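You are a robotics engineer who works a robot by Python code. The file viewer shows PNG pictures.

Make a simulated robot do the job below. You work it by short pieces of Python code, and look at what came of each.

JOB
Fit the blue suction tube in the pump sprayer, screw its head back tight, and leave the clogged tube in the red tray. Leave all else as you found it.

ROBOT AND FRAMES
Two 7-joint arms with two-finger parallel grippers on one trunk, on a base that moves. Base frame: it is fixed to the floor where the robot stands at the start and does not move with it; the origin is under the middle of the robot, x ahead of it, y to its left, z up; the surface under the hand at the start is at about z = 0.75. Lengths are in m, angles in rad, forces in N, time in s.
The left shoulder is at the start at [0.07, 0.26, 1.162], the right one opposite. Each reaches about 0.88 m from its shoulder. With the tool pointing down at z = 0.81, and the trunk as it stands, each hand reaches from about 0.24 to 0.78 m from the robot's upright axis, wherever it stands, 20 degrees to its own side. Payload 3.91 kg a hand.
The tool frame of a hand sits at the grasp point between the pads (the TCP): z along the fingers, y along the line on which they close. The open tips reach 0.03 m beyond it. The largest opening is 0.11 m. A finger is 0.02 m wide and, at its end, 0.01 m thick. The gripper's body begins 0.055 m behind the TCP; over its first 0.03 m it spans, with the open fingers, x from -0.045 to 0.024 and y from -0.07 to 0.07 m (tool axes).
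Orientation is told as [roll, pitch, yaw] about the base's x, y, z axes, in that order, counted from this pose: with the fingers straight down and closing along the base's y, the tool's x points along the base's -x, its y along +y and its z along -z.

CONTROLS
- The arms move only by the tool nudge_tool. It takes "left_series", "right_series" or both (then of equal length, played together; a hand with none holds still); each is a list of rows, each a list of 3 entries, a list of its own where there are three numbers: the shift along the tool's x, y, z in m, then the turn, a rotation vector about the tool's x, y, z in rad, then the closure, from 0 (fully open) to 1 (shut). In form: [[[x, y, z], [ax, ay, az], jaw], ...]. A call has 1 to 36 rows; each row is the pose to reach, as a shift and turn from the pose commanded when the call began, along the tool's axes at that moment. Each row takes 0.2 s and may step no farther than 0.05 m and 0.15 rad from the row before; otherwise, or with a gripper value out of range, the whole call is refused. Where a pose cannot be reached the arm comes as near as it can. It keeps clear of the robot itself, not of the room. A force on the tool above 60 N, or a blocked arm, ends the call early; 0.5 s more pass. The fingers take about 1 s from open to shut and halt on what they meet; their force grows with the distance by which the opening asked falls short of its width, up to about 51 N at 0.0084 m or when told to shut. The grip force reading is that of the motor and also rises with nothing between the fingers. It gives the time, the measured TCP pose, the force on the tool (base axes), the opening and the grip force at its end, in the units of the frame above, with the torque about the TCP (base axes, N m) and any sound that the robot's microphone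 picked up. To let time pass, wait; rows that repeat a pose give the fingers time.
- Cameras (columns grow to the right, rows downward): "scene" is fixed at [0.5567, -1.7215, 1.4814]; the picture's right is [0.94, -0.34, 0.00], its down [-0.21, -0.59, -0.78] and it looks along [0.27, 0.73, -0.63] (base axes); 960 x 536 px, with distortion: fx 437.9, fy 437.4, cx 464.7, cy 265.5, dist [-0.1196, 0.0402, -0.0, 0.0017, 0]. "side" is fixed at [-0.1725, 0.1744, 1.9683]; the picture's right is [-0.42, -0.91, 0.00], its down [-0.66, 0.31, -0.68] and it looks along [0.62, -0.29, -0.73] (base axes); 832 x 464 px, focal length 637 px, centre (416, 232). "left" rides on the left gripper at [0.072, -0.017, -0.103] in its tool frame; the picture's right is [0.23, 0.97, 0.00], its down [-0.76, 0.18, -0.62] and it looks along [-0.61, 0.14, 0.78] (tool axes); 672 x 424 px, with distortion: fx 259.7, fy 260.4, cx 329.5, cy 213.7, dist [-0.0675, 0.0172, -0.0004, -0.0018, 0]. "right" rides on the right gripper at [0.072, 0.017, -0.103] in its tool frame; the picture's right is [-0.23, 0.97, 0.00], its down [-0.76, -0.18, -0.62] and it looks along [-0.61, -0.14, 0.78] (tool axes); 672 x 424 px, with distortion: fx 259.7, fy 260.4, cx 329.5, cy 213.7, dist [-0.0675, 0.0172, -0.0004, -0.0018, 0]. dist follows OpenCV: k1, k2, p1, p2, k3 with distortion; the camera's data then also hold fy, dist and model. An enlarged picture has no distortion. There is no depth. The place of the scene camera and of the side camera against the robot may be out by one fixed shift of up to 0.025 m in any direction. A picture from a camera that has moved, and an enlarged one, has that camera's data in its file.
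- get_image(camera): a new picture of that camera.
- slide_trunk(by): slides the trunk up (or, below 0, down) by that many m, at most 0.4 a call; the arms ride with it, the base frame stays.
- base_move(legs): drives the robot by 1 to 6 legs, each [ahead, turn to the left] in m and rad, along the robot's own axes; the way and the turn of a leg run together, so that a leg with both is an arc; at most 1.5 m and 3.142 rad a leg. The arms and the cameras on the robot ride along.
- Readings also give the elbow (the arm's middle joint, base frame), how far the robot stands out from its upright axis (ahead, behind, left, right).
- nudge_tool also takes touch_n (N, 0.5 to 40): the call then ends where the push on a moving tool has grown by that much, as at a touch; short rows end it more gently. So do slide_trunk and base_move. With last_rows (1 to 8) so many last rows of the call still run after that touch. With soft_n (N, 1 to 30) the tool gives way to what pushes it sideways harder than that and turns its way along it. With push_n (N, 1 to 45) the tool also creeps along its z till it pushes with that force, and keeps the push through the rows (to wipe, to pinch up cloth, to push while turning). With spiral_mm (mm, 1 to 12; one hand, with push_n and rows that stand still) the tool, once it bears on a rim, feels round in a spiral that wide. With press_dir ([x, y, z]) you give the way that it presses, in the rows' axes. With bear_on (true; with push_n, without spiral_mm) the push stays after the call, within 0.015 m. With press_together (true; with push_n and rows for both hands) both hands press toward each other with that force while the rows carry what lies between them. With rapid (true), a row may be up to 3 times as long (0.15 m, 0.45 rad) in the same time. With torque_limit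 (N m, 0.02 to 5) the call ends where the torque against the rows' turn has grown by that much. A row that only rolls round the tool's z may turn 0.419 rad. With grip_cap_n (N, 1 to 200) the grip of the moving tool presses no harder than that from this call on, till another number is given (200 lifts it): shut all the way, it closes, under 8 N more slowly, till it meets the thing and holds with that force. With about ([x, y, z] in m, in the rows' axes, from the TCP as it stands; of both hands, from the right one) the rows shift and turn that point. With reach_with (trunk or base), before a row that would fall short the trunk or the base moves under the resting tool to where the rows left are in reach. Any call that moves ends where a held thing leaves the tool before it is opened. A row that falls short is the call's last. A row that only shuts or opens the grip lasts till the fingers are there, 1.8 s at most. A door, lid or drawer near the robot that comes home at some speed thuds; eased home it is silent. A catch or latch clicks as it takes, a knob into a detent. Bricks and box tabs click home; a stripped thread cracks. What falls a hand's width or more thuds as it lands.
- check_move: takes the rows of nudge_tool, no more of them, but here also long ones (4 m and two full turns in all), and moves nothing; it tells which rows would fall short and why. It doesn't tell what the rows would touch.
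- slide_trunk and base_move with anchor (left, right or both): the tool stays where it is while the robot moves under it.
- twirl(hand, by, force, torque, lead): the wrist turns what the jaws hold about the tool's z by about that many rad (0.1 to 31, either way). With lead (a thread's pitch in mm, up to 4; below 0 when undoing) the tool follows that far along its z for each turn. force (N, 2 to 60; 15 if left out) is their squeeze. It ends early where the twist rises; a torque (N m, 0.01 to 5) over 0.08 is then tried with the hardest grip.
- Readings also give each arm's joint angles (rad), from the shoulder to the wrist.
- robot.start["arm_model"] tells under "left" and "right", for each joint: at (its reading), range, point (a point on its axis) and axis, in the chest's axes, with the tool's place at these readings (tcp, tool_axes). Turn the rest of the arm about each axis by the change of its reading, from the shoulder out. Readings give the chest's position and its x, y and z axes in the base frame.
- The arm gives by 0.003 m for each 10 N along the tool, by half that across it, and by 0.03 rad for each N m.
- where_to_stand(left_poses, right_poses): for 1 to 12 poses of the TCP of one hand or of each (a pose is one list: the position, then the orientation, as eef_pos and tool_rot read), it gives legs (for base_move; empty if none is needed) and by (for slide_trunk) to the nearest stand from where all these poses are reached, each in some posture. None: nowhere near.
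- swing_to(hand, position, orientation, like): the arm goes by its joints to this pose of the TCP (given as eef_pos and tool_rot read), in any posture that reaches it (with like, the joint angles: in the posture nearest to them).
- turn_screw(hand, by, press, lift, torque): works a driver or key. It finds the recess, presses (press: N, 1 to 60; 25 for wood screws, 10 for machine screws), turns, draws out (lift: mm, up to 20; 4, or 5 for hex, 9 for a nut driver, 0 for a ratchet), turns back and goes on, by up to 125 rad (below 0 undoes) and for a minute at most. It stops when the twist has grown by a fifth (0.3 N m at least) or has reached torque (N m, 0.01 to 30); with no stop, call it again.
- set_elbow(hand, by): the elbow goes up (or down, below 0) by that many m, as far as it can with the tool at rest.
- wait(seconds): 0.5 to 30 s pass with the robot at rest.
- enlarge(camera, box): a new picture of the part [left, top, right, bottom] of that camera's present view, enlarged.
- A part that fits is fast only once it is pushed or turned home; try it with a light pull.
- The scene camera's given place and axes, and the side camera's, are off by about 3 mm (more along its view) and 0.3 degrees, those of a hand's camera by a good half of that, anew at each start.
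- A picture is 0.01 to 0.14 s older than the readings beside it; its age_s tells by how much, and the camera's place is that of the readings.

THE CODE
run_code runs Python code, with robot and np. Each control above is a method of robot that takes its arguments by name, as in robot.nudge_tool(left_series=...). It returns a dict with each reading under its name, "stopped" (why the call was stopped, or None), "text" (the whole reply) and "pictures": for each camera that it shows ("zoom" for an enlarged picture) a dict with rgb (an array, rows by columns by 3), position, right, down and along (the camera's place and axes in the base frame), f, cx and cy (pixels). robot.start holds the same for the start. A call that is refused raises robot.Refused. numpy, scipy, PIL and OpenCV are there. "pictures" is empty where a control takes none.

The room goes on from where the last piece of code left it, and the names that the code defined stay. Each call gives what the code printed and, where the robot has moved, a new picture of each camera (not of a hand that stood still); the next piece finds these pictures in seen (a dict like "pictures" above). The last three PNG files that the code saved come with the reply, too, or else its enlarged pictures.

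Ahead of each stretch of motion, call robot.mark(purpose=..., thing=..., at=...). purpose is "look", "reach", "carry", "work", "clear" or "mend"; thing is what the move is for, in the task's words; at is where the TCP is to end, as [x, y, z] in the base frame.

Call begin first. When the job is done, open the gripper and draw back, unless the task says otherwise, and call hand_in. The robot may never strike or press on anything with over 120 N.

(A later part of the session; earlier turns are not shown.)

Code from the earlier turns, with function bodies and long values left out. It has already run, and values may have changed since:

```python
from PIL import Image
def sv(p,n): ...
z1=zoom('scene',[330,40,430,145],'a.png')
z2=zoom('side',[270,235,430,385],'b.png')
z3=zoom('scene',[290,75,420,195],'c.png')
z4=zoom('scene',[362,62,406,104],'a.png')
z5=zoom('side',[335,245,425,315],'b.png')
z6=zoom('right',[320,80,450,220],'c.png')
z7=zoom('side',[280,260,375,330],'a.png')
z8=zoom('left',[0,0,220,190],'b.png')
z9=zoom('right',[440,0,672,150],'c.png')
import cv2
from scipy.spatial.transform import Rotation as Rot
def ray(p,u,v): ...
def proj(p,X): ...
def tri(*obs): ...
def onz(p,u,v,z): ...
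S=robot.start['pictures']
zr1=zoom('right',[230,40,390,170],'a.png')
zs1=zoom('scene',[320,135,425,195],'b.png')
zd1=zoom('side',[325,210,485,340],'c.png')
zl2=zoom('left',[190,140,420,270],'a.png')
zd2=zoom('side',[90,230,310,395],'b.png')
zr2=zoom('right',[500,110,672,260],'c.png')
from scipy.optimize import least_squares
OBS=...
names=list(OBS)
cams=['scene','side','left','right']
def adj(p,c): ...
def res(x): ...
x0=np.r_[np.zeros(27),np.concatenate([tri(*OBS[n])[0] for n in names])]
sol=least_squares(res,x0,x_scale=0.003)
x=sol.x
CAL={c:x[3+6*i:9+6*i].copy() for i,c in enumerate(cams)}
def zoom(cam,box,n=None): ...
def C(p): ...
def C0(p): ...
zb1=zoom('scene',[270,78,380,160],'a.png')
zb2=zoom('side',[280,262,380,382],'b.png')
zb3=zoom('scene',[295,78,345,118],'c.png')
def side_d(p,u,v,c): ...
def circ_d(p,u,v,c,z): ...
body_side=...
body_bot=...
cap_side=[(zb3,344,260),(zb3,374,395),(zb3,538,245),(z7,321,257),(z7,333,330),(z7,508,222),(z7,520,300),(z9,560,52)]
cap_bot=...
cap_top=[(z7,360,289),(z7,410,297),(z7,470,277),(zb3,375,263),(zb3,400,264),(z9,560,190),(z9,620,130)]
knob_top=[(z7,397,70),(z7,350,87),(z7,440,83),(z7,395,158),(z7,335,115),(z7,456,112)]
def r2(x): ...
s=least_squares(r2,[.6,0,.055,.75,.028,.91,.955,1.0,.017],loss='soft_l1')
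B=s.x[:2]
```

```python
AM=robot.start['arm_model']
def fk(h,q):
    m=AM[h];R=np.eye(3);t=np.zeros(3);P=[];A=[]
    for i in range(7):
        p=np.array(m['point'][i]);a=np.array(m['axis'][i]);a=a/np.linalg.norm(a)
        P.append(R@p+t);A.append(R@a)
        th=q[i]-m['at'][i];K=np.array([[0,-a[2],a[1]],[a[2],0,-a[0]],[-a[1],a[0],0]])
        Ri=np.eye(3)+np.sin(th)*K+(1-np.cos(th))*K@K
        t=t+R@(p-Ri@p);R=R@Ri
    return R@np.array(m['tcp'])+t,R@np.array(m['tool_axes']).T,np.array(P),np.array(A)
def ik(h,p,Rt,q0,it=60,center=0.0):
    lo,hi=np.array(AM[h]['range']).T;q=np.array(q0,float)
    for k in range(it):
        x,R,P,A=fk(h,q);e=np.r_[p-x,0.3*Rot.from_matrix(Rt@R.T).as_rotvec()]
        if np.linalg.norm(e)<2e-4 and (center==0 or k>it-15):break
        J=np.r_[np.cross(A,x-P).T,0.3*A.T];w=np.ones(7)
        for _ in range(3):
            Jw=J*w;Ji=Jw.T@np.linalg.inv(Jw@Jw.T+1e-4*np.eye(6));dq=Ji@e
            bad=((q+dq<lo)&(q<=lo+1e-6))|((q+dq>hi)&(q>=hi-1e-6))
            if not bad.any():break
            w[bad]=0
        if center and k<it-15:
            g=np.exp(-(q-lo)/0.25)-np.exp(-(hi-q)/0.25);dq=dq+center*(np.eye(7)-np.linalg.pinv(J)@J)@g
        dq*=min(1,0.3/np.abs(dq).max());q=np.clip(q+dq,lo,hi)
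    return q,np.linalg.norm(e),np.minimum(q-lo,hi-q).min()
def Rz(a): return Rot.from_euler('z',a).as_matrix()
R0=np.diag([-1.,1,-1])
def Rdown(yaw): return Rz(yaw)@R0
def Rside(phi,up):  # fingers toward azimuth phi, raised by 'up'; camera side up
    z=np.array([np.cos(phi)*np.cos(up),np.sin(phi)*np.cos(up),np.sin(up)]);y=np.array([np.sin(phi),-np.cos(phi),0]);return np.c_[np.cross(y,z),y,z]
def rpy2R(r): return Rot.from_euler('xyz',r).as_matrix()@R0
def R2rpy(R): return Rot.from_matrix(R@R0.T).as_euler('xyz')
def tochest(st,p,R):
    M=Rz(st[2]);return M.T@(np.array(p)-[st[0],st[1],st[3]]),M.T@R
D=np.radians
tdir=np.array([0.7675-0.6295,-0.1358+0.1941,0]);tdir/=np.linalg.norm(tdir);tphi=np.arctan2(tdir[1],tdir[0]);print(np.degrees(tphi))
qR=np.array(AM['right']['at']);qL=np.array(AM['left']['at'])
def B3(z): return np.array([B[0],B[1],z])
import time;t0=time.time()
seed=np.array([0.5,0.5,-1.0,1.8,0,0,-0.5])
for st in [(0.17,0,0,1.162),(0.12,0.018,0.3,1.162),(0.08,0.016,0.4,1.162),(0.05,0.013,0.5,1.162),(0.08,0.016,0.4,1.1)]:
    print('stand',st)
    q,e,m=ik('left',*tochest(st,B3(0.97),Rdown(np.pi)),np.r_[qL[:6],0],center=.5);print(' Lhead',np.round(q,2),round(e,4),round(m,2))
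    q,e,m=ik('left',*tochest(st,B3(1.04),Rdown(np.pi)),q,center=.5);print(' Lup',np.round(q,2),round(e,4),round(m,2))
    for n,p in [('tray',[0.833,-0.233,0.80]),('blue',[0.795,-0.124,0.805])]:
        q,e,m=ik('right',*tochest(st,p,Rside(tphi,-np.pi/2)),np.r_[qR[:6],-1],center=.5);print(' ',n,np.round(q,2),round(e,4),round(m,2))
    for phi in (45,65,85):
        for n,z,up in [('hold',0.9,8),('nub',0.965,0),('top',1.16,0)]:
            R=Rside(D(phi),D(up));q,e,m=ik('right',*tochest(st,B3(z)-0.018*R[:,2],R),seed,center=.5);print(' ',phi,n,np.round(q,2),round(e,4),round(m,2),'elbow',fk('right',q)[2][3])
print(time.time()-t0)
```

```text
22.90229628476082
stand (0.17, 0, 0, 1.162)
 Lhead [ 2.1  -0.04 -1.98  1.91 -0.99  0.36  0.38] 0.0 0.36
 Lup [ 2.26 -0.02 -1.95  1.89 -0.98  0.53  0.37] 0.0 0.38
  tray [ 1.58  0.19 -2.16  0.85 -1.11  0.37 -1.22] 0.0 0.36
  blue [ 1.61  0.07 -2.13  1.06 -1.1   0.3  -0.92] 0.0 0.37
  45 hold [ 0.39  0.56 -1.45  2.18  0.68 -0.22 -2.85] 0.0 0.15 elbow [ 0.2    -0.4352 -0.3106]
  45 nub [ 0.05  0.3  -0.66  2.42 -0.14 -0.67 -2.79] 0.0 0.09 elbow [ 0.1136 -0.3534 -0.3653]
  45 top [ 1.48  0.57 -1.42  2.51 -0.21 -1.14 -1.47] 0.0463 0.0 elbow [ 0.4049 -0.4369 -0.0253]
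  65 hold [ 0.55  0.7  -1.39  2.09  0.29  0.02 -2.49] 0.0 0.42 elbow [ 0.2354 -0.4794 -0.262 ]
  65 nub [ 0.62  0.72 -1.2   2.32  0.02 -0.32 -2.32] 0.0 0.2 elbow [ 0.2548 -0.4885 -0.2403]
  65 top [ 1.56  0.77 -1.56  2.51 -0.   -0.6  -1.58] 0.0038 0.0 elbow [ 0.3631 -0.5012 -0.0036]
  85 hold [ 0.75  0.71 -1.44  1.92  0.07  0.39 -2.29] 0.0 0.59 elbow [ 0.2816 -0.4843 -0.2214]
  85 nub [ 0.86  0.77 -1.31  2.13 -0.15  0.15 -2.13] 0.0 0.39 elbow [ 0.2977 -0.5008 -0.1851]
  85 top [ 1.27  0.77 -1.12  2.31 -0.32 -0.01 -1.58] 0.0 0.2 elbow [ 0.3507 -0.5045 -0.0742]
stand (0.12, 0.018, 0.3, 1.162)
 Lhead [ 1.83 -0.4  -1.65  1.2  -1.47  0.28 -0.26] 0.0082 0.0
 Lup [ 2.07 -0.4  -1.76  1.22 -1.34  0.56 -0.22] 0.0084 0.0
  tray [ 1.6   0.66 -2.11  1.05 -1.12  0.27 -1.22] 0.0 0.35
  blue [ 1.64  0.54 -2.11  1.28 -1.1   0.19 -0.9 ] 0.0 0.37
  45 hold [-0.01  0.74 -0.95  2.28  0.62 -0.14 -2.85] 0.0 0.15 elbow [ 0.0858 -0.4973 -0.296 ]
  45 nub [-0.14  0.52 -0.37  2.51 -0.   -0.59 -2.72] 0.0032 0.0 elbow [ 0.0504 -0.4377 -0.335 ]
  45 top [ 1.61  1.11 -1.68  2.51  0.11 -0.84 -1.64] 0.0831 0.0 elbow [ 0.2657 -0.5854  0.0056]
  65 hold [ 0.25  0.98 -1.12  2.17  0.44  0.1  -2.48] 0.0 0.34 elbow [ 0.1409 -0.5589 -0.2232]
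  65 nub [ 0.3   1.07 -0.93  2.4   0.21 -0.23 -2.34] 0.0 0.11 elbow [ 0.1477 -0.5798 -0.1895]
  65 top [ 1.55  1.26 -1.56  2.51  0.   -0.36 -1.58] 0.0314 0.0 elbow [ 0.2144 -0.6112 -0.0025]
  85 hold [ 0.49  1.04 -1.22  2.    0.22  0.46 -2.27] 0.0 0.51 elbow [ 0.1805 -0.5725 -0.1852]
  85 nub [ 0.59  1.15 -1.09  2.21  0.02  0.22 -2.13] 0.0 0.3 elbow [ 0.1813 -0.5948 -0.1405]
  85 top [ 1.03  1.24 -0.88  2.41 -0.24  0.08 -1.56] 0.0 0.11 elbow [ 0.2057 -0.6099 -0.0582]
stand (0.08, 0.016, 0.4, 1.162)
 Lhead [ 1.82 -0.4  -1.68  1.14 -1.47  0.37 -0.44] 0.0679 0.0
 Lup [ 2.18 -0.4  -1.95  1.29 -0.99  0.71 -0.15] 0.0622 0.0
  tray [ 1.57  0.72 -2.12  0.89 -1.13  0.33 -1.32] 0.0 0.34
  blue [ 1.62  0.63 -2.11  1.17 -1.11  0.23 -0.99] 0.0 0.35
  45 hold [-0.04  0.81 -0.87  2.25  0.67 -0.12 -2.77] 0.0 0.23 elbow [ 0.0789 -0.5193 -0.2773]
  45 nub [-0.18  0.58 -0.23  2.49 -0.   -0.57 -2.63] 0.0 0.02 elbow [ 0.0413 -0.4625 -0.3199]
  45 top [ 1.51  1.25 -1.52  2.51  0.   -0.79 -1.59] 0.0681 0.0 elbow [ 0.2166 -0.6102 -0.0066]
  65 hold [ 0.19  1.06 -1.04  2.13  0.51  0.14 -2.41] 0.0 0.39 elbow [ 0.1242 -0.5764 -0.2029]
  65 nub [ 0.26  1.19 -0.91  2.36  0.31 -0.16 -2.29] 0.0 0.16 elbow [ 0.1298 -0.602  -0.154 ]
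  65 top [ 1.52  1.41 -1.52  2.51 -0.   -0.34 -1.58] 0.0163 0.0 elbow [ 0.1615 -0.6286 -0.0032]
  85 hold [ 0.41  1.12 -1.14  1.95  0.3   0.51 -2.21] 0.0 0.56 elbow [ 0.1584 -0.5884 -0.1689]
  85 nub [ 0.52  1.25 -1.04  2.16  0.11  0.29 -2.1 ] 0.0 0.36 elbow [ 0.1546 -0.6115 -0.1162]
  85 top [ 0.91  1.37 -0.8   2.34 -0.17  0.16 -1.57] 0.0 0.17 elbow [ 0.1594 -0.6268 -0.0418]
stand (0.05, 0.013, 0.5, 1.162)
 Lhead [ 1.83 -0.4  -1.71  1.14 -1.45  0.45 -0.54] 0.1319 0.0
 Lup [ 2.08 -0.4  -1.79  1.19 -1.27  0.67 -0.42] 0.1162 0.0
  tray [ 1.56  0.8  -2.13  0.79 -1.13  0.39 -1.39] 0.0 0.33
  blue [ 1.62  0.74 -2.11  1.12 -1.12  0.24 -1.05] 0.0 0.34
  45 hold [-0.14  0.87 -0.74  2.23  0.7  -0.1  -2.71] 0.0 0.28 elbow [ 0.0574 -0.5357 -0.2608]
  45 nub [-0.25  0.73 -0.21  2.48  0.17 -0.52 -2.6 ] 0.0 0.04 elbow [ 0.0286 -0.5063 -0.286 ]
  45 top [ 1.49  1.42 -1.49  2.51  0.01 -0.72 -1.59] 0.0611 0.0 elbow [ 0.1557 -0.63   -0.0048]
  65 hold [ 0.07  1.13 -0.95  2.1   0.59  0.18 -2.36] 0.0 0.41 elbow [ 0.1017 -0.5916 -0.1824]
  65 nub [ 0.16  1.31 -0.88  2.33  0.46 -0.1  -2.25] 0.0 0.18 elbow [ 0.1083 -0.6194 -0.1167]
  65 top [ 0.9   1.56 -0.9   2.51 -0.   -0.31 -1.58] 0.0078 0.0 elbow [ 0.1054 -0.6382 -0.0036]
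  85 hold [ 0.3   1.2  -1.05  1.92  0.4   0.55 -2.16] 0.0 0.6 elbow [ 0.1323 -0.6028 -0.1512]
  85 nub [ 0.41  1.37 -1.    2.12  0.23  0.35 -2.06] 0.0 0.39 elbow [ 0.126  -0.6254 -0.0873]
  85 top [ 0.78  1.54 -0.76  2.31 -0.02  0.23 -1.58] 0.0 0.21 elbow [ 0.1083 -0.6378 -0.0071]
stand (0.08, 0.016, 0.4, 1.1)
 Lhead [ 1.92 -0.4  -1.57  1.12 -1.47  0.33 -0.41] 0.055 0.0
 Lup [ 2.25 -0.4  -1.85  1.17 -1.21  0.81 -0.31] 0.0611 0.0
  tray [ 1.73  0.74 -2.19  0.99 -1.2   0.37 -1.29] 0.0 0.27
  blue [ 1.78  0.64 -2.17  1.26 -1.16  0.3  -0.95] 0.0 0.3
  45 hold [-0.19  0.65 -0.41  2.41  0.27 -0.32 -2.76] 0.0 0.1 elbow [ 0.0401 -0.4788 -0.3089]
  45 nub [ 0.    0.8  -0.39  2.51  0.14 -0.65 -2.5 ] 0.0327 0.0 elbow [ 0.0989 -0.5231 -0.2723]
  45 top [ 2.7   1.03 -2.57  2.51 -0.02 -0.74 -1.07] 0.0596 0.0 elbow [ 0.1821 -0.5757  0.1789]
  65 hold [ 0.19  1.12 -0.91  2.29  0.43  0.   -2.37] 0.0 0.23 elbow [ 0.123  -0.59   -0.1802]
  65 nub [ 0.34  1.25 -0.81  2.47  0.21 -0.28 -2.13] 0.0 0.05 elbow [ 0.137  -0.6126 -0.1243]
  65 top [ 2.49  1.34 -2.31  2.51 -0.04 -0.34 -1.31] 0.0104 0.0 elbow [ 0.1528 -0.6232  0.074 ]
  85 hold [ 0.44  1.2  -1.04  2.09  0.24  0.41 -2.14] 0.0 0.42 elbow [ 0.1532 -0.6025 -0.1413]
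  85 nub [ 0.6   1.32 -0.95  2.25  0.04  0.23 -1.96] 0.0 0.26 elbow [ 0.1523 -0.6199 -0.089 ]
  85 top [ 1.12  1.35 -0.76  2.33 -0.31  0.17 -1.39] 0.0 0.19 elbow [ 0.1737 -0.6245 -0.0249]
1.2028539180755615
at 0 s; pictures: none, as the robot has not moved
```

```python
zt1=zoom('scene',[362,134,390,156]); zt2=zoom('side',[343,250,377,282]); zt3=zoom('right',[385,172,435,215]); zt4=zoom('left',[62,128,112,172])
def circ(c,ax,r,n=72):
    ax=np.array(ax,float);ax/=np.linalg.norm(ax);u=np.cross(ax,[0.3,0.5,0.8]);u/=np.linalg.norm(u);v=np.cross(ax,u)
    a=np.linspace(0,2*np.pi,n);return np.array(c)+r*(np.outer(np.cos(a),u)+np.outer(np.sin(a),v))
def overlay(p,curves,col=(0,255,0),dots=False):
    im=p['rgb'].copy()
    for c in curves:
        uv=proj(p,c)
        if dots:
            for a in uv: cv2.circle(im,(int(a[0]*16),int(a[1]*16)),12,col,-1,cv2.LINE_AA,4)
        else: cv2.polylines(im,[np.round(uv*16).astype(np.int32)],False,col,1,cv2.LINE_AA,4)
    return im
def grid(ims,n,cols=2):
    h=max(i.shape[0] for i in ims);w=max(i.shape[1] for i in ims);rows=(len(ims)+cols-1)//cols
    G=np.zeros((rows*h,cols*w,3),np.uint8)
    for k,i in enumerate(ims): G[k//cols*h:k//cols*h+i.shape[0],k%cols*w:k%cols*w+i.shape[1]]=i
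    Image.fromarray(G).save(n)
TP=np.array([0.7675,-0.1358,0.788])
prof=[(0,0.004),(0,0.011),(0.004,0.016),(0.016,0.016),(0.016,0.021),(0.019,0.021),(0.033,0.009)]
cs=[circ(TP+s*tdir,tdir,r) for s,r in prof]
grid([overlay(C0(p),cs,dots=True) for p in (zt1,zt2,zt3,zt4)],'a.png')
bp=[(0.75,0.057),(0.878,0.057),(0.9036,0.0465),(0.917,0.022),(0.9237,0.0284),(0.9695,0.0284),(0.979,0.0166),(1.009,0.0185),(1.019,0.0166)]
cs=[circ(B3(z),[0,0,1],r) for z,r in bp]
grid([overlay(C0(p),cs,dots=True) for p in (zb1,zb2,z8,z9)],'b.png')
```

```text
at 0 s; pictures: a.png, b.png
```

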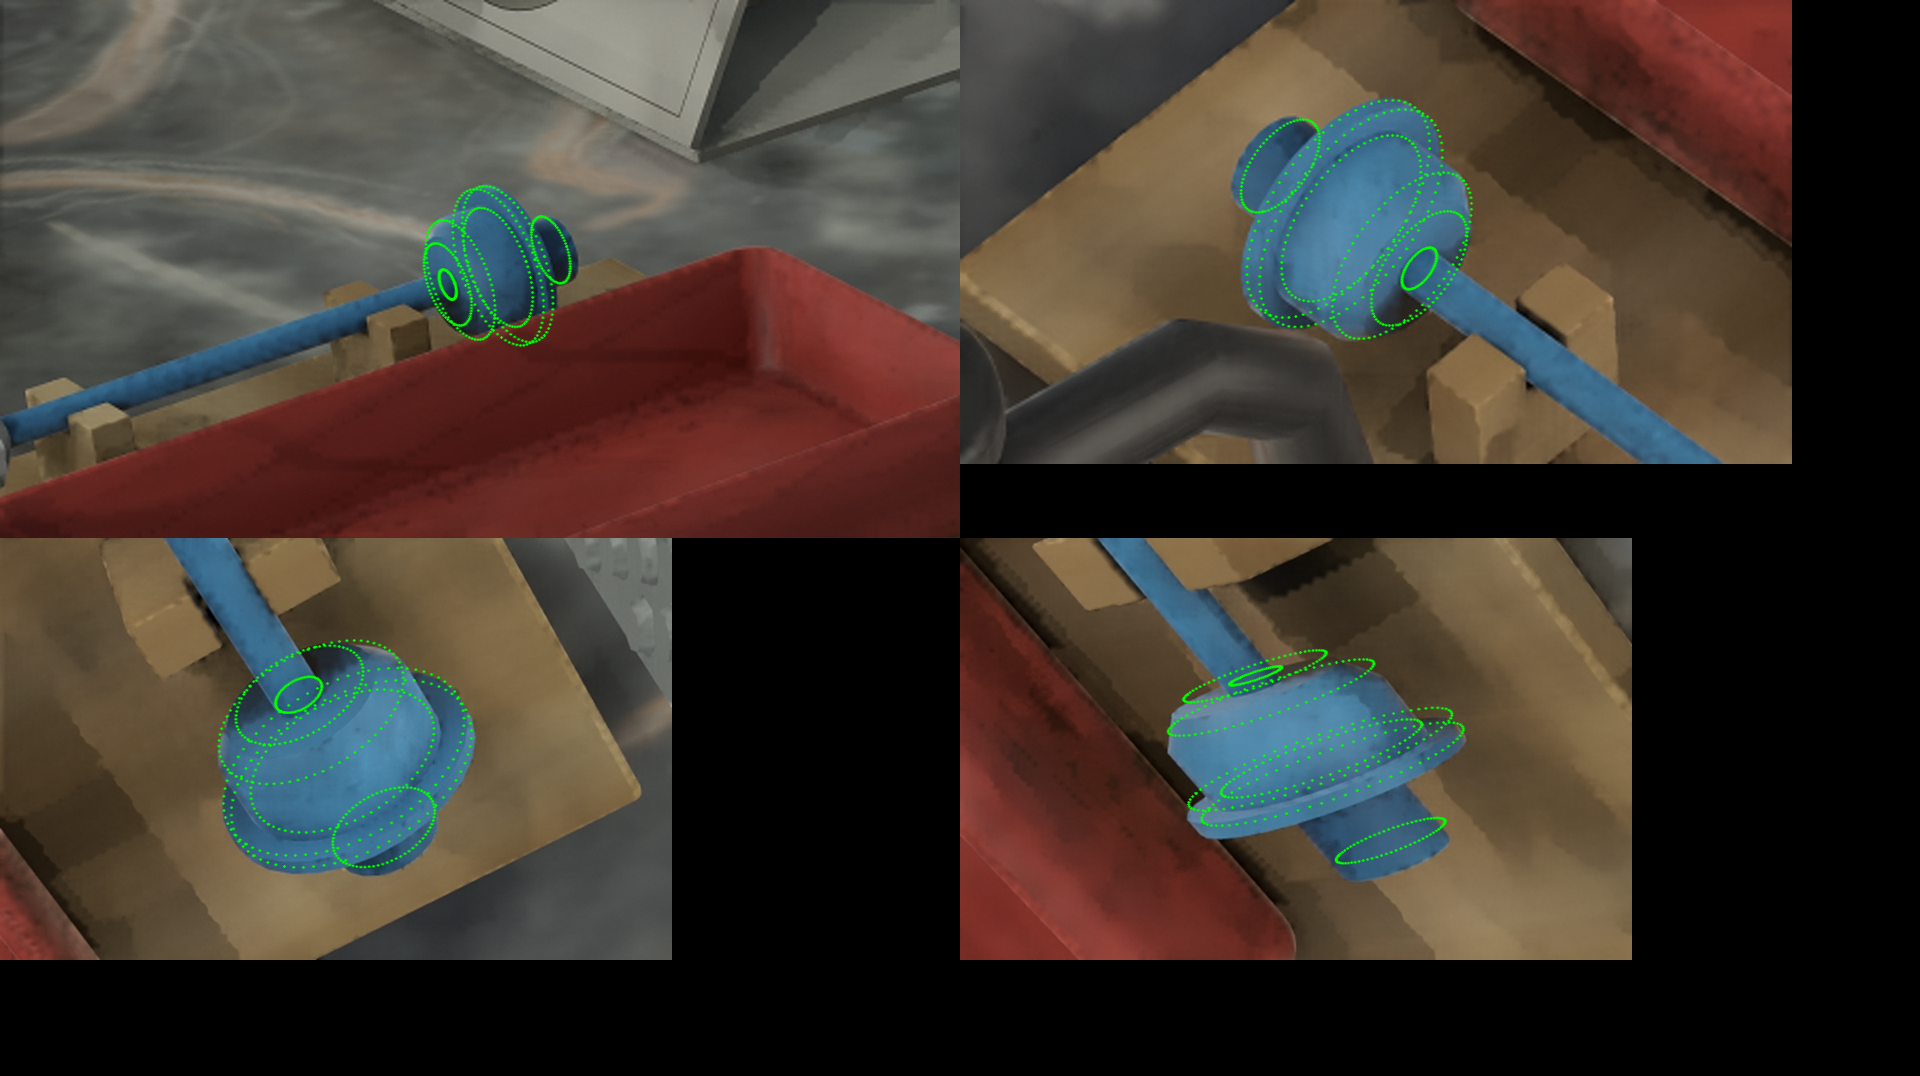

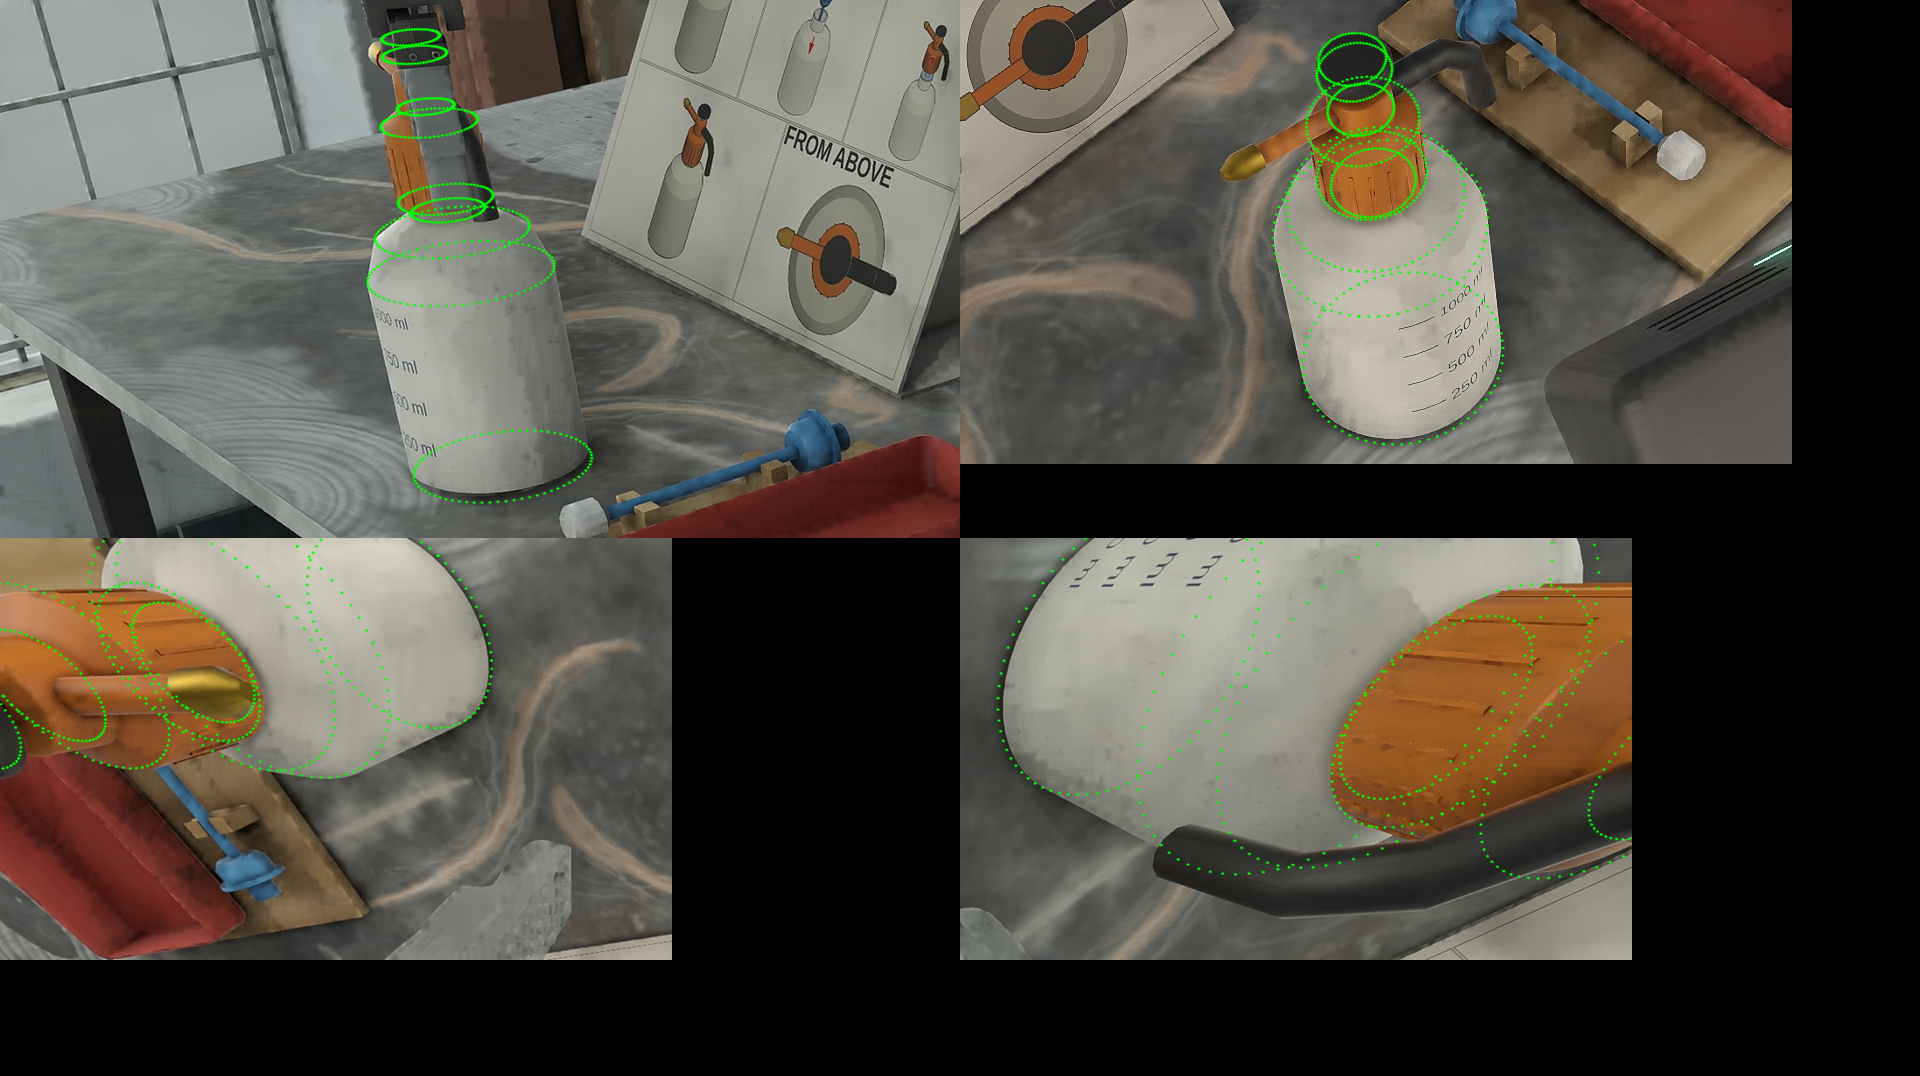

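```python
last=robot.start
def show(r,hands=('left','right')):
    print('t',r['t'],'stopped:',r['stopped'])
    for h in hands:
        print(h,'pos',np.array(r[h+'_eef_pos']),'rot',np.array(r[h+'_tool_rot']),'F',r[h+'_wrist_force'],'T',r[h+'_torque'],'w',r[h+'_width'],'g',r[h+'_grasp_force'],'\n   q',r[h+'_joint angles'],'elbow',r[h+'_elbow'])
    print({k:v for k,v in r.items() if k not in robot.start})
    print(r['text'].split('\n')[-1])
def pose(h): return np.array(last[h+'_eef_pos'],float),rpy2R(last[h+'_tool_rot'])
def stand():
    c=last['chest position'];a=np.array(last['chest axes']);return (c[0],c[1],np.arctan2(a[0][1],a[0][0]),c[2])
robot.mark(purpose='reach',thing='pump sprayer',at=[0.753,-0.2215,1.035])
last=robot.base_move(legs=[[0.16,0]])
print(last['text'])
```

```text
t: 2.1
left_eef_pos: [0.7405, 0.2527, 1.0923]
left_tool_rot: [-0.001, 0.001, 0.0]
left_wrist_force: [-0.4, 0.1, -0.2]
left_torque: [0.0, 0.03, 0.02]
left_width: 0.1102
left_grasp_force: 0.1
left_joint angles: [2.166, 0.405, -2.04, 1.414, -1.461, 0.567, 2.48]
left_elbow: [0.5354, 0.3839, 1.352]
right_eef_pos: [0.7516, -0.2217, 1.0364]
right_tool_rot: [0.0, 0.0, -0.001]
right_wrist_force: [0.1, -0.6, 0.4]
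right_torque: [0.03, 0.02, -0.02]
right_width: 0.1098
right_grasp_force: 0.0
right_joint angles: [2.011, 0.375, -1.932, 1.393, -1.461, 0.435, 2.538]
right_elbow: [0.564, -0.3731, 1.3052]
trunk travel left (down, up): [-0.672, 0.268]
robot x, y, heading: [0.1597, -0.0014, 0.001]
stands out: [0.645, 0.284, 0.466, 0.452]
chest position: [0.1591, -0.0003, 1.1614]
chest axes: [[1.0, 0.0, 0.001], [0.0, 1.0, 0.0], [-0.001, 0.0, 1.0]]
at 2 s; pictures: scene, right, left, side
```

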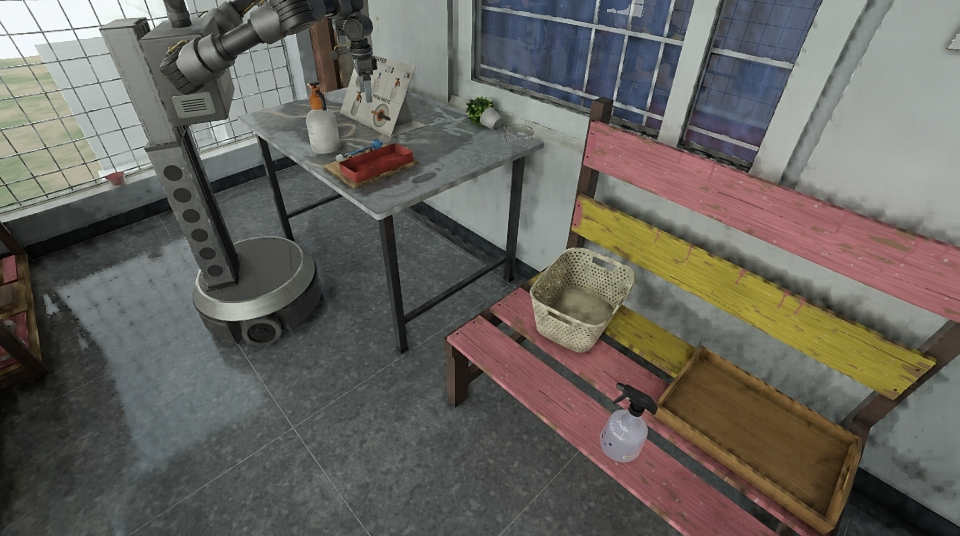

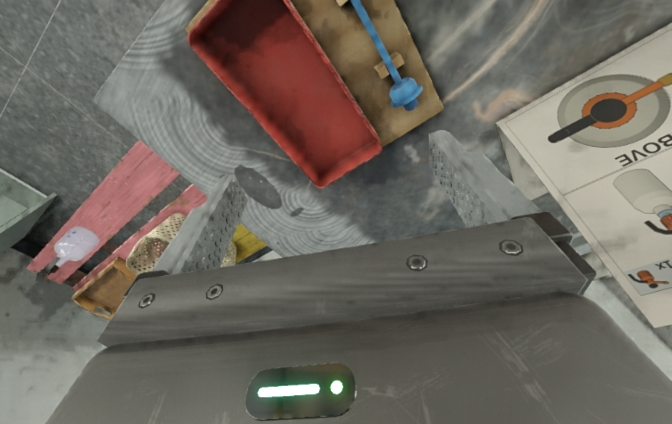

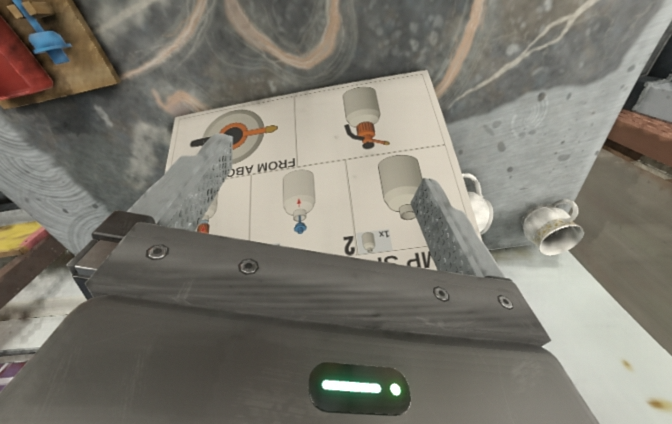

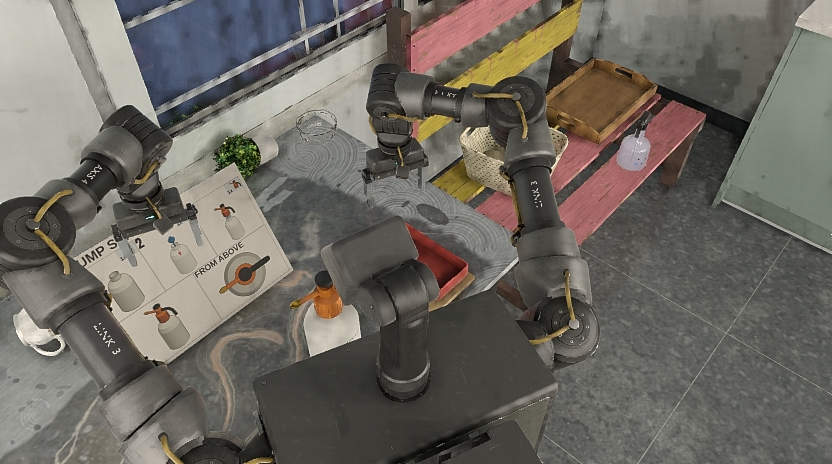

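```python
ze1=zoom('scene',[292,78,346,128])
grid([overlay(C0(ze1),cs,dots=True),ze1['rgb']],'a.png',1)
zt5=zoom('right',[340,0,450,120]); zt6=zoom('left',[0,0,110,90])
prof=[(0.001,0.004),(0.001,0.011),(0.005,0.016),(0.018,0.021),(0.021,0.021),(0.036,0.009),(-0.05,0.004),(-0.1,0.004)]
ct=[circ(TP+s*tdir,tdir,r) for s,r in prof]
grid([overlay(C0(p),ct,dots=True) for p in (zt5,zt6)],'b.png')
def wfk(h,q):
    st=stand();x,R,P,A=fk(h,q);M=Rz(st[2]);o=np.array([st[0],st[1],st[3]]);return M@x+o,M@R,P@M.T+o
def wik(h,p,R,q,**k): return ik(h,*tochest(stand(),p,R),q,**k)
def rows(h,poses,base=None):
    p0,Rb=base if base is not None else pose(h)
    return [[(Rb.T@(p-p0)).tolist(),Rot.from_matrix(Rb.T@R).as_rotvec().tolist(),float(j)] for p,R,j in poses]
def steps(h,poses):
    p0,Rb=pose(h);m=[0,0]
    for p,R,j in poses:
        m=[max(m[0],np.linalg.norm(p-p0)),max(m[1],Rot.from_matrix(Rb.T@R).magnitude())];p0,Rb=p,R
    return np.round(m,3)
def ease(n,k=2):
    w=np.minimum(1,np.minimum(np.arange(1,n+1),np.arange(n,0,-1))/(k+1));return np.cumsum(w)/w.sum()
PH=D(70);RH=Rside(PH,D(6));PHOLD=B3(0.903)-0.018*RH[:,2];PPRE=B3(0.903)-0.125*RH[:,2]
qpre,e,m=wik('right',PPRE,RH,[0.55,0.7,-1.39,2.09,0.29,0.02,-2.49],center=.5);print(qpre,e,m)
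q0=np.array(last['right_joint angles'])
for s_ in np.linspace(0,1,11):
    x,R,P=wfk('right',q0+(qpre-q0)*s_);print(round(s_,1),x,'z',R[:,2],'cam',x+R@[0.072,0.017,-0.103],'w6',P[5],'el',P[3])
```

```text
[ 0.5155  0.9867 -1.3641  2.1334  0.2325  0.2872 -2.3963] 2.123952390095881e-11 0.3798825056270503
0.0 [ 0.7512 -0.223   1.0356] z [-0.0008 -0.0009 -1.    ] cam [ 0.6793 -0.2059  1.1387] w6 [ 0.7514 -0.2228  1.2256] el [ 0.5617 -0.3721  1.3062]
0.1 [ 0.7394 -0.1895  0.9692] z [-0.0578  0.175  -0.9829] cam [ 0.6759 -0.2329  1.07  ] w6 [ 0.7505 -0.2227  1.1559] el [ 0.5721 -0.3935  1.2546]
0.2 [ 0.7174 -0.1555  0.9161] z [-0.1134  0.3535 -0.9285] cam [ 0.6822 -0.2471  0.9965] w6 [ 0.739  -0.2227  1.0925] el [ 0.5734 -0.4146  1.2029]
0.3 [ 0.6895 -0.1241  0.8778] z [-0.1555  0.5245 -0.8371] cam [ 0.6912 -0.2408  0.9274] w6 [ 0.7191 -0.2237  1.0369] el [ 0.5659 -0.4352  1.1529]
0.4 [ 0.6599 -0.0976  0.8539] z [-0.1735  0.6784 -0.7139] cam [ 0.6968 -0.217   0.8758] w6 [ 0.6929 -0.2265  0.9896] el [ 0.5501 -0.4552  1.1062]
0.5 [ 0.6318 -0.0784  0.8428] z [-0.1599  0.807  -0.5684] cam [ 0.6956 -0.1877  0.8509] w6 [ 0.6622 -0.2317  0.9508] el [ 0.527  -0.4746  1.0644]
0.6 [ 0.6075 -0.0678  0.842 ] z [-0.1119  0.9041 -0.4125] cam [ 0.6857 -0.167   0.853 ] w6 [ 0.6287 -0.2396  0.9203] el [ 0.4978 -0.4933  1.0287]
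0.7 [ 0.5877 -0.0668  0.8486] z [-0.0311  0.9656 -0.258 ] cam [ 0.6648 -0.1641  0.8745] w6 [ 0.5936 -0.2503  0.8976] el [ 0.4638 -0.5112  1.    ]
0.8 [ 0.5724 -0.0756  0.8601] z [ 0.0769  0.9903 -0.1156] cam [ 0.6311 -0.179   0.9041] w6 [ 0.5578 -0.2637  0.882 ] el [ 0.4267 -0.5283  0.979 ]
0.9 [ 0.5608 -0.0935  0.8743] z [0.2038 0.979  0.0068] cam [ 0.5846 -0.2041  0.9316] w6 [ 0.522  -0.2795  0.873 ] el [ 0.3882 -0.5443  0.9661]
1.0 [ 0.5515 -0.1196  0.8899] z [0.3401 0.9345 0.1045] cam [ 0.5299 -0.2288  0.9508] w6 [ 0.4869 -0.2972  0.87  ] el [ 0.3499 -0.5594  0.9611]
at 2 s; pictures: a.png, b.png
```

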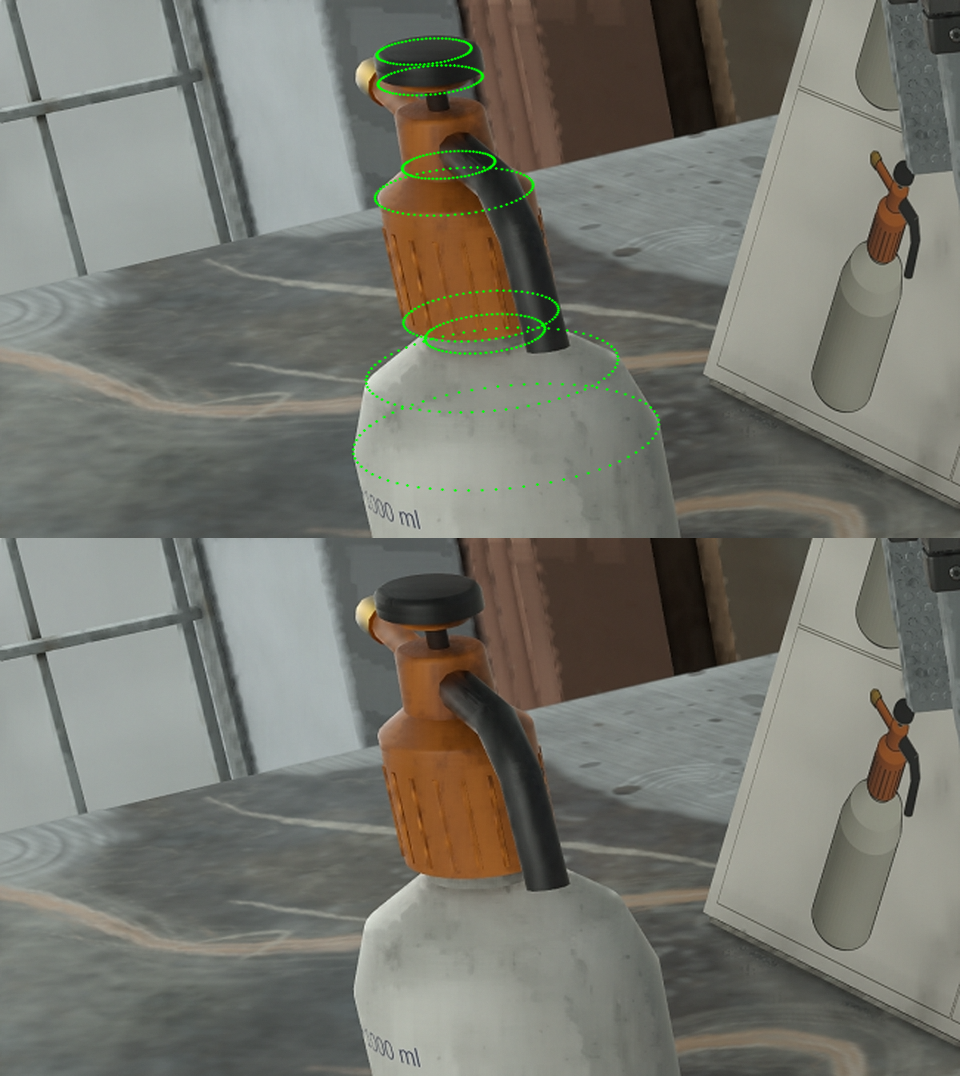

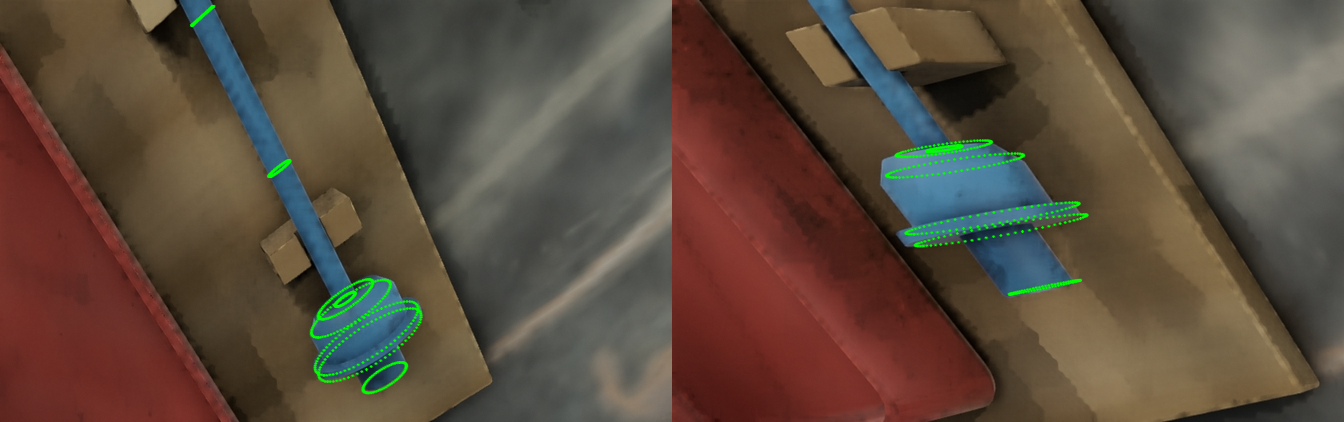

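```python
def gpts(h,w=0.11):
    P=[]
    for sy in(-1,1):
        for z in np.linspace(-0.055,0.03,8):
            for x_ in(-0.012,0.012):
                for t in(0,0.018): P.append([x_,sy*(w/2+t),z])
    for x_ in np.linspace(-0.045,0.024,4):
        for y in np.linspace(-0.075,0.075,9):
            for z in(-0.055,-0.085,-0.12): P.append([x_,y,z])
    c=np.array([0.078,0.017 if h=='right' else -0.017,-0.111])
    for d in np.array(np.meshgrid([-1,1],[-1,1],[-1,1])).T.reshape(-1,3): P.append(c+0.022*d)
    return np.array(P)
def clear(h,p,R,w=0.11):
    W=gpts(h,w)@R.T+p;r=np.linalg.norm(W[:,:2]-B,axis=1)
    rb=np.interp(W[:,2],[0.75,0.878,0.9036,0.917,0.922,0.923,1.0,1.001,1.02,1.021],[0.057,0.057,0.0465,0.022,0.022,0.082,0.082,0.02,0.02,-1])
    return round((r-rb).min(),3),round(W[:,2].min(),3)
def bez(P,s):
    P=[np.array(p,float) for p in P]
    while len(P)>1:P=[a*(1-s)+b*s for a,b in zip(P[:-1],P[1:])]
    return P[0]
pr,Rr=pose('right');pl,Rl=pose('left')
ss=np.linspace(0,1,200);Rs=[wfk('right',q0+(qpre-q0)*s_)[1] for s_ in ss]
arc=np.r_[0,np.cumsum([Rot.from_matrix(a.T@b).magnitude() for a,b in zip(Rs[:-1],Rs[1:])])];print(arc[-1])
PR=[];PL=[]
for s_ in ease(36,1):
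    u=np.interp(s_*arc[-1],arc,ss)
    PR.append((bez([pr,[0.58,-0.19,0.91],PPRE],s_),wfk('right',q0+(qpre-q0)*u)[1],0))
    PL.append((bez([pl,B3(1.085)],s_),Rdown(D(-125)*s_),0.1*s_))
print(steps('right',PR),steps('left',PL))
q=q0.copy()
for i,(p,R,j) in enumerate(PR):
    q,e,m=wik('right',p,R,q)
    if i%3==2: print(i,p,np.round(q,2),round(e,4),round(m,2),clear('right',p,R))
print(robot.check_move(left_series=rows('left',PL),right_series=rows('right',PR))['text'])
```

```text
5.209413116880214
[0.012 0.149] [0.008 0.062]
2 [ 0.7278 -0.217   1.0189] [ 1.99  0.47 -1.91  1.53 -1.37  0.46  2.27] 0.0 0.1 (np.float64(0.094), np.float64(0.981))
5 [ 0.7012 -0.2108  0.9993] [ 1.95  0.57 -1.89  1.66 -1.24  0.49  1.93] 0.0 0.22 (np.float64(0.074), np.float64(0.953))
8 [ 0.6767 -0.204   0.9813] [ 1.9   0.67 -1.88  1.77 -1.1   0.51  1.56] 0.0 0.36 (np.float64(0.075), np.float64(0.932))
11 [ 0.6543 -0.1967  0.9648] [ 1.84  0.76 -1.88  1.84 -0.95  0.53  1.18] 0.0 0.52 (np.float64(0.091), np.float64(0.924))
14 [ 0.634  -0.1888  0.9499] [ 1.76  0.85 -1.89  1.9  -0.78  0.54  0.77] 0.0 0.61 (np.float64(0.077), np.float64(0.911))
17 [ 0.6158 -0.1803  0.9366] [ 1.66  0.92 -1.9   1.95 -0.6   0.55  0.36] 0.0 0.56 (np.float64(0.044), np.float64(0.877))
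20 [ 0.5997 -0.1713  0.9248] [ 1.55  0.98 -1.92  1.99 -0.41  0.54 -0.07] 0.0 0.52 (np.float64(0.025), np.float64(0.849))
23 [ 0.5857 -0.1617  0.9146] [ 1.43  1.02 -1.93  2.02 -0.2   0.52 -0.51] 0.0 0.49 (np.float64(0.023), np.float64(0.835))
26 [ 0.5738 -0.1515  0.906 ] [ 1.3   1.04 -1.95  2.05  0.02  0.47 -0.97] 0.0 0.46 (np.float64(0.029), np.float64(0.829))
29 [ 0.564  -0.1408  0.8989] [ 1.16  1.04 -1.96  2.08  0.23  0.41 -1.44] 0.0 0.43 (np.float64(0.034), np.float64(0.819))
32 [ 0.5563 -0.1295  0.8933] [ 1.03  1.01 -1.97  2.11  0.44  0.34 -1.92] 0.0 0.41 (np.float64(0.035), np.float64(0.822))
35 [ 0.5515 -0.1196  0.8899] [ 0.92  0.96 -1.97  2.13  0.6   0.27 -2.35] 0.0 0.39 (np.float64(0.053), np.float64(0.833))
right hand would fall short: row 24, 25, 26, 27, 28, 29, 30, 31, 32, 33, 34, 35, 36 (row 24: joint 7 at its end (1 is at the shoulder); short by 0.004 m and 3.456 rad; another posture of the arm reaches the last pose; with reach_with the robot looks for a place from which the rows are in reach)
at 2 s; pictures: scene, side
```

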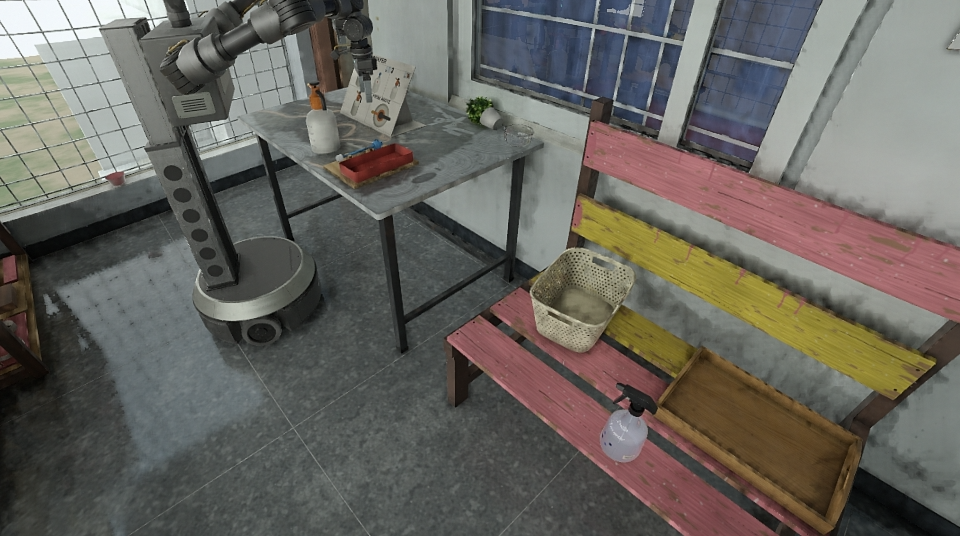

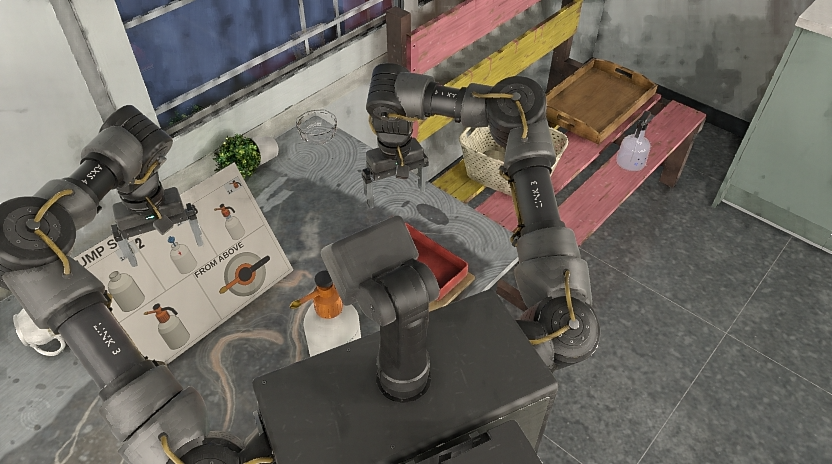

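```python
def rows(h,poses,base=None):
    p0,Rb=base if base is not None else pose(h);out=[];prev=np.zeros(3)
    for p,R,j in poses:
        v=Rot.from_matrix(Rb.T@R).as_rotvec();a=np.linalg.norm(v)
        if a>1e-6: v=min([v/a*(a+2*np.pi*k) for k in(-1,0,1)],key=lambda c:np.linalg.norm(c-prev))
        prev=v;out.append([(Rb.T@(p-p0)).tolist(),v.tolist(),float(j)])
    return out
PR=[]
for s_ in ease(36,1):
    u=np.interp(s_*arc[-1],arc,ss)
    PR.append((bez([pr,[0.57,-0.21,0.95],PPRE],s_),wfk('right',q0+(qpre-q0)*u)[1],0))
print(np.array([clear('right',p,R) for p,R,j in PR]).min(0))
rr=rows('right',PR);print(np.linalg.norm(np.diff([r[1] for r in rr],axis=0),axis=1).max())
ck=robot.check_move(left_series=rows('left',PL),right_series=rr)['text'];print(ck)
if 'fall short' not in ck:
    robot.mark(purpose='reach',thing='pump sprayer',at=PPRE.tolist())
    try:
        last=robot.nudge_tool(left_series=rows('left',PL),right_series=rr);show(last)
    except robot.Refused as ex: print('refused',ex)
```

```text
[0.031 0.828]
0.30051575319199514
every row is in reach
t 9.7 stopped: None
left pos [ 0.5942 -0.0047  1.0827] rot [ 0.     0.003 -2.181] F [0.7, 0.1, -0.3] T [0.03, -0.01, -0.02] w 0.101 g 0.2 
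   q [2.381, -0.028, -2.005, 1.822, -0.913, 0.674, 1.288] elbow [0.4988, 0.2219, 1.4268]
right pos [ 0.5517 -0.1219  0.8914] rot [3.1   1.467 1.183] F [-0.2, -0.6, 0.7] T [-0.03, -0.01, 0.0] w 0.1098 g 0.0 
   q [1.019, 0.941, -2.121, 2.131, 0.688, 0.264, -2.337] elbow [0.4337, -0.5468, 1.0161]
{"left joints allow a turn about the tool's z of": [4.538, -1.745], "right joints allow a turn about the tool's z of": [5.236, -0.698]}
chest axes: [[1.0, 0.0, -0.0001], [0.0, 1.0, 0.0001], [0.0001, -0.0001, 1.0]]
at 10 s; pictures: scene, right, left, side
```

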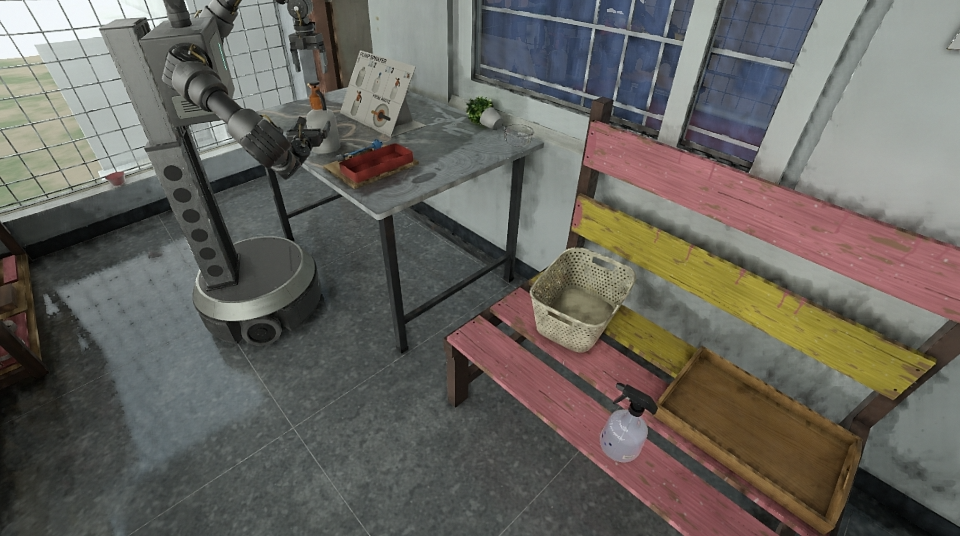

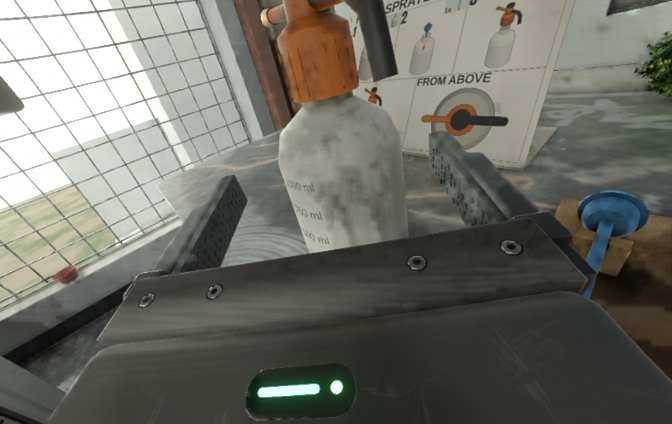

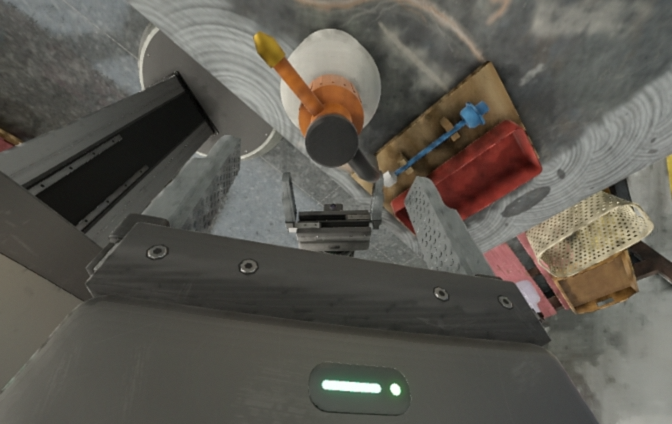

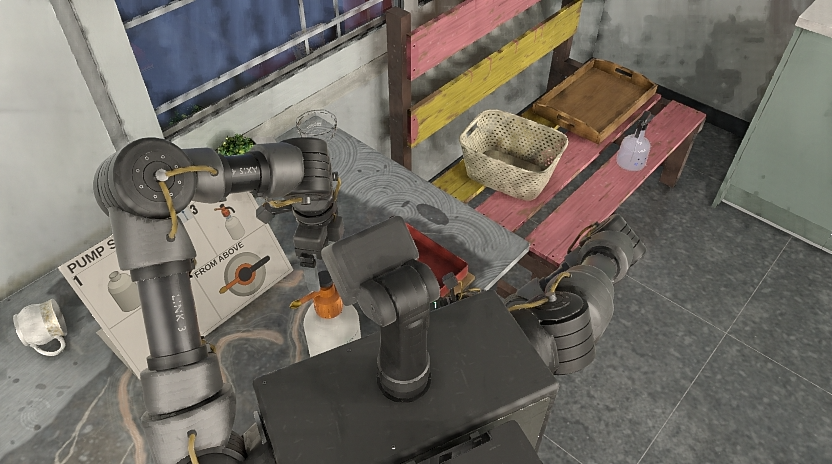

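```python
CMD={'left':PL[-1][:2],'right':PR[-1][:2]}
ya=zoom('right',[220,0,460,200]);yb=zoom('left',[240,20,420,185]);ya['pose']=pose('right');yb['pose']=pose('left')
big=lambda im:cv2.resize(im,None,fx=2,fy=2,interpolation=cv2.INTER_CUBIC)
def up2(p):
    q=dict(p);q['rgb']=big(p['rgb']);q['f']=p['f']*2;q['cx']=p['cx']*2+.5;q['cy']=p['cy']*2+.5
    if 'fy' in p:q['fy']=p['fy']*2
    return q
grid([overlay(up2(ya),cs,dots=True)],'a.png',1);grid([overlay(up2(yb),cs,dots=True)],'b.png',1)
for h,p in(('right',ya),('left',yb)):
    x,R=pose(h);print(R.T@(p['position']-x),R.T@p['along'])
```

```text
[ 0.0716  0.0159 -0.1035] [-0.6078 -0.1404  0.7815]
[ 0.0747 -0.0187 -0.1034] [-0.6078  0.1419  0.7814]
at 10 s; pictures: a.png, b.png
```

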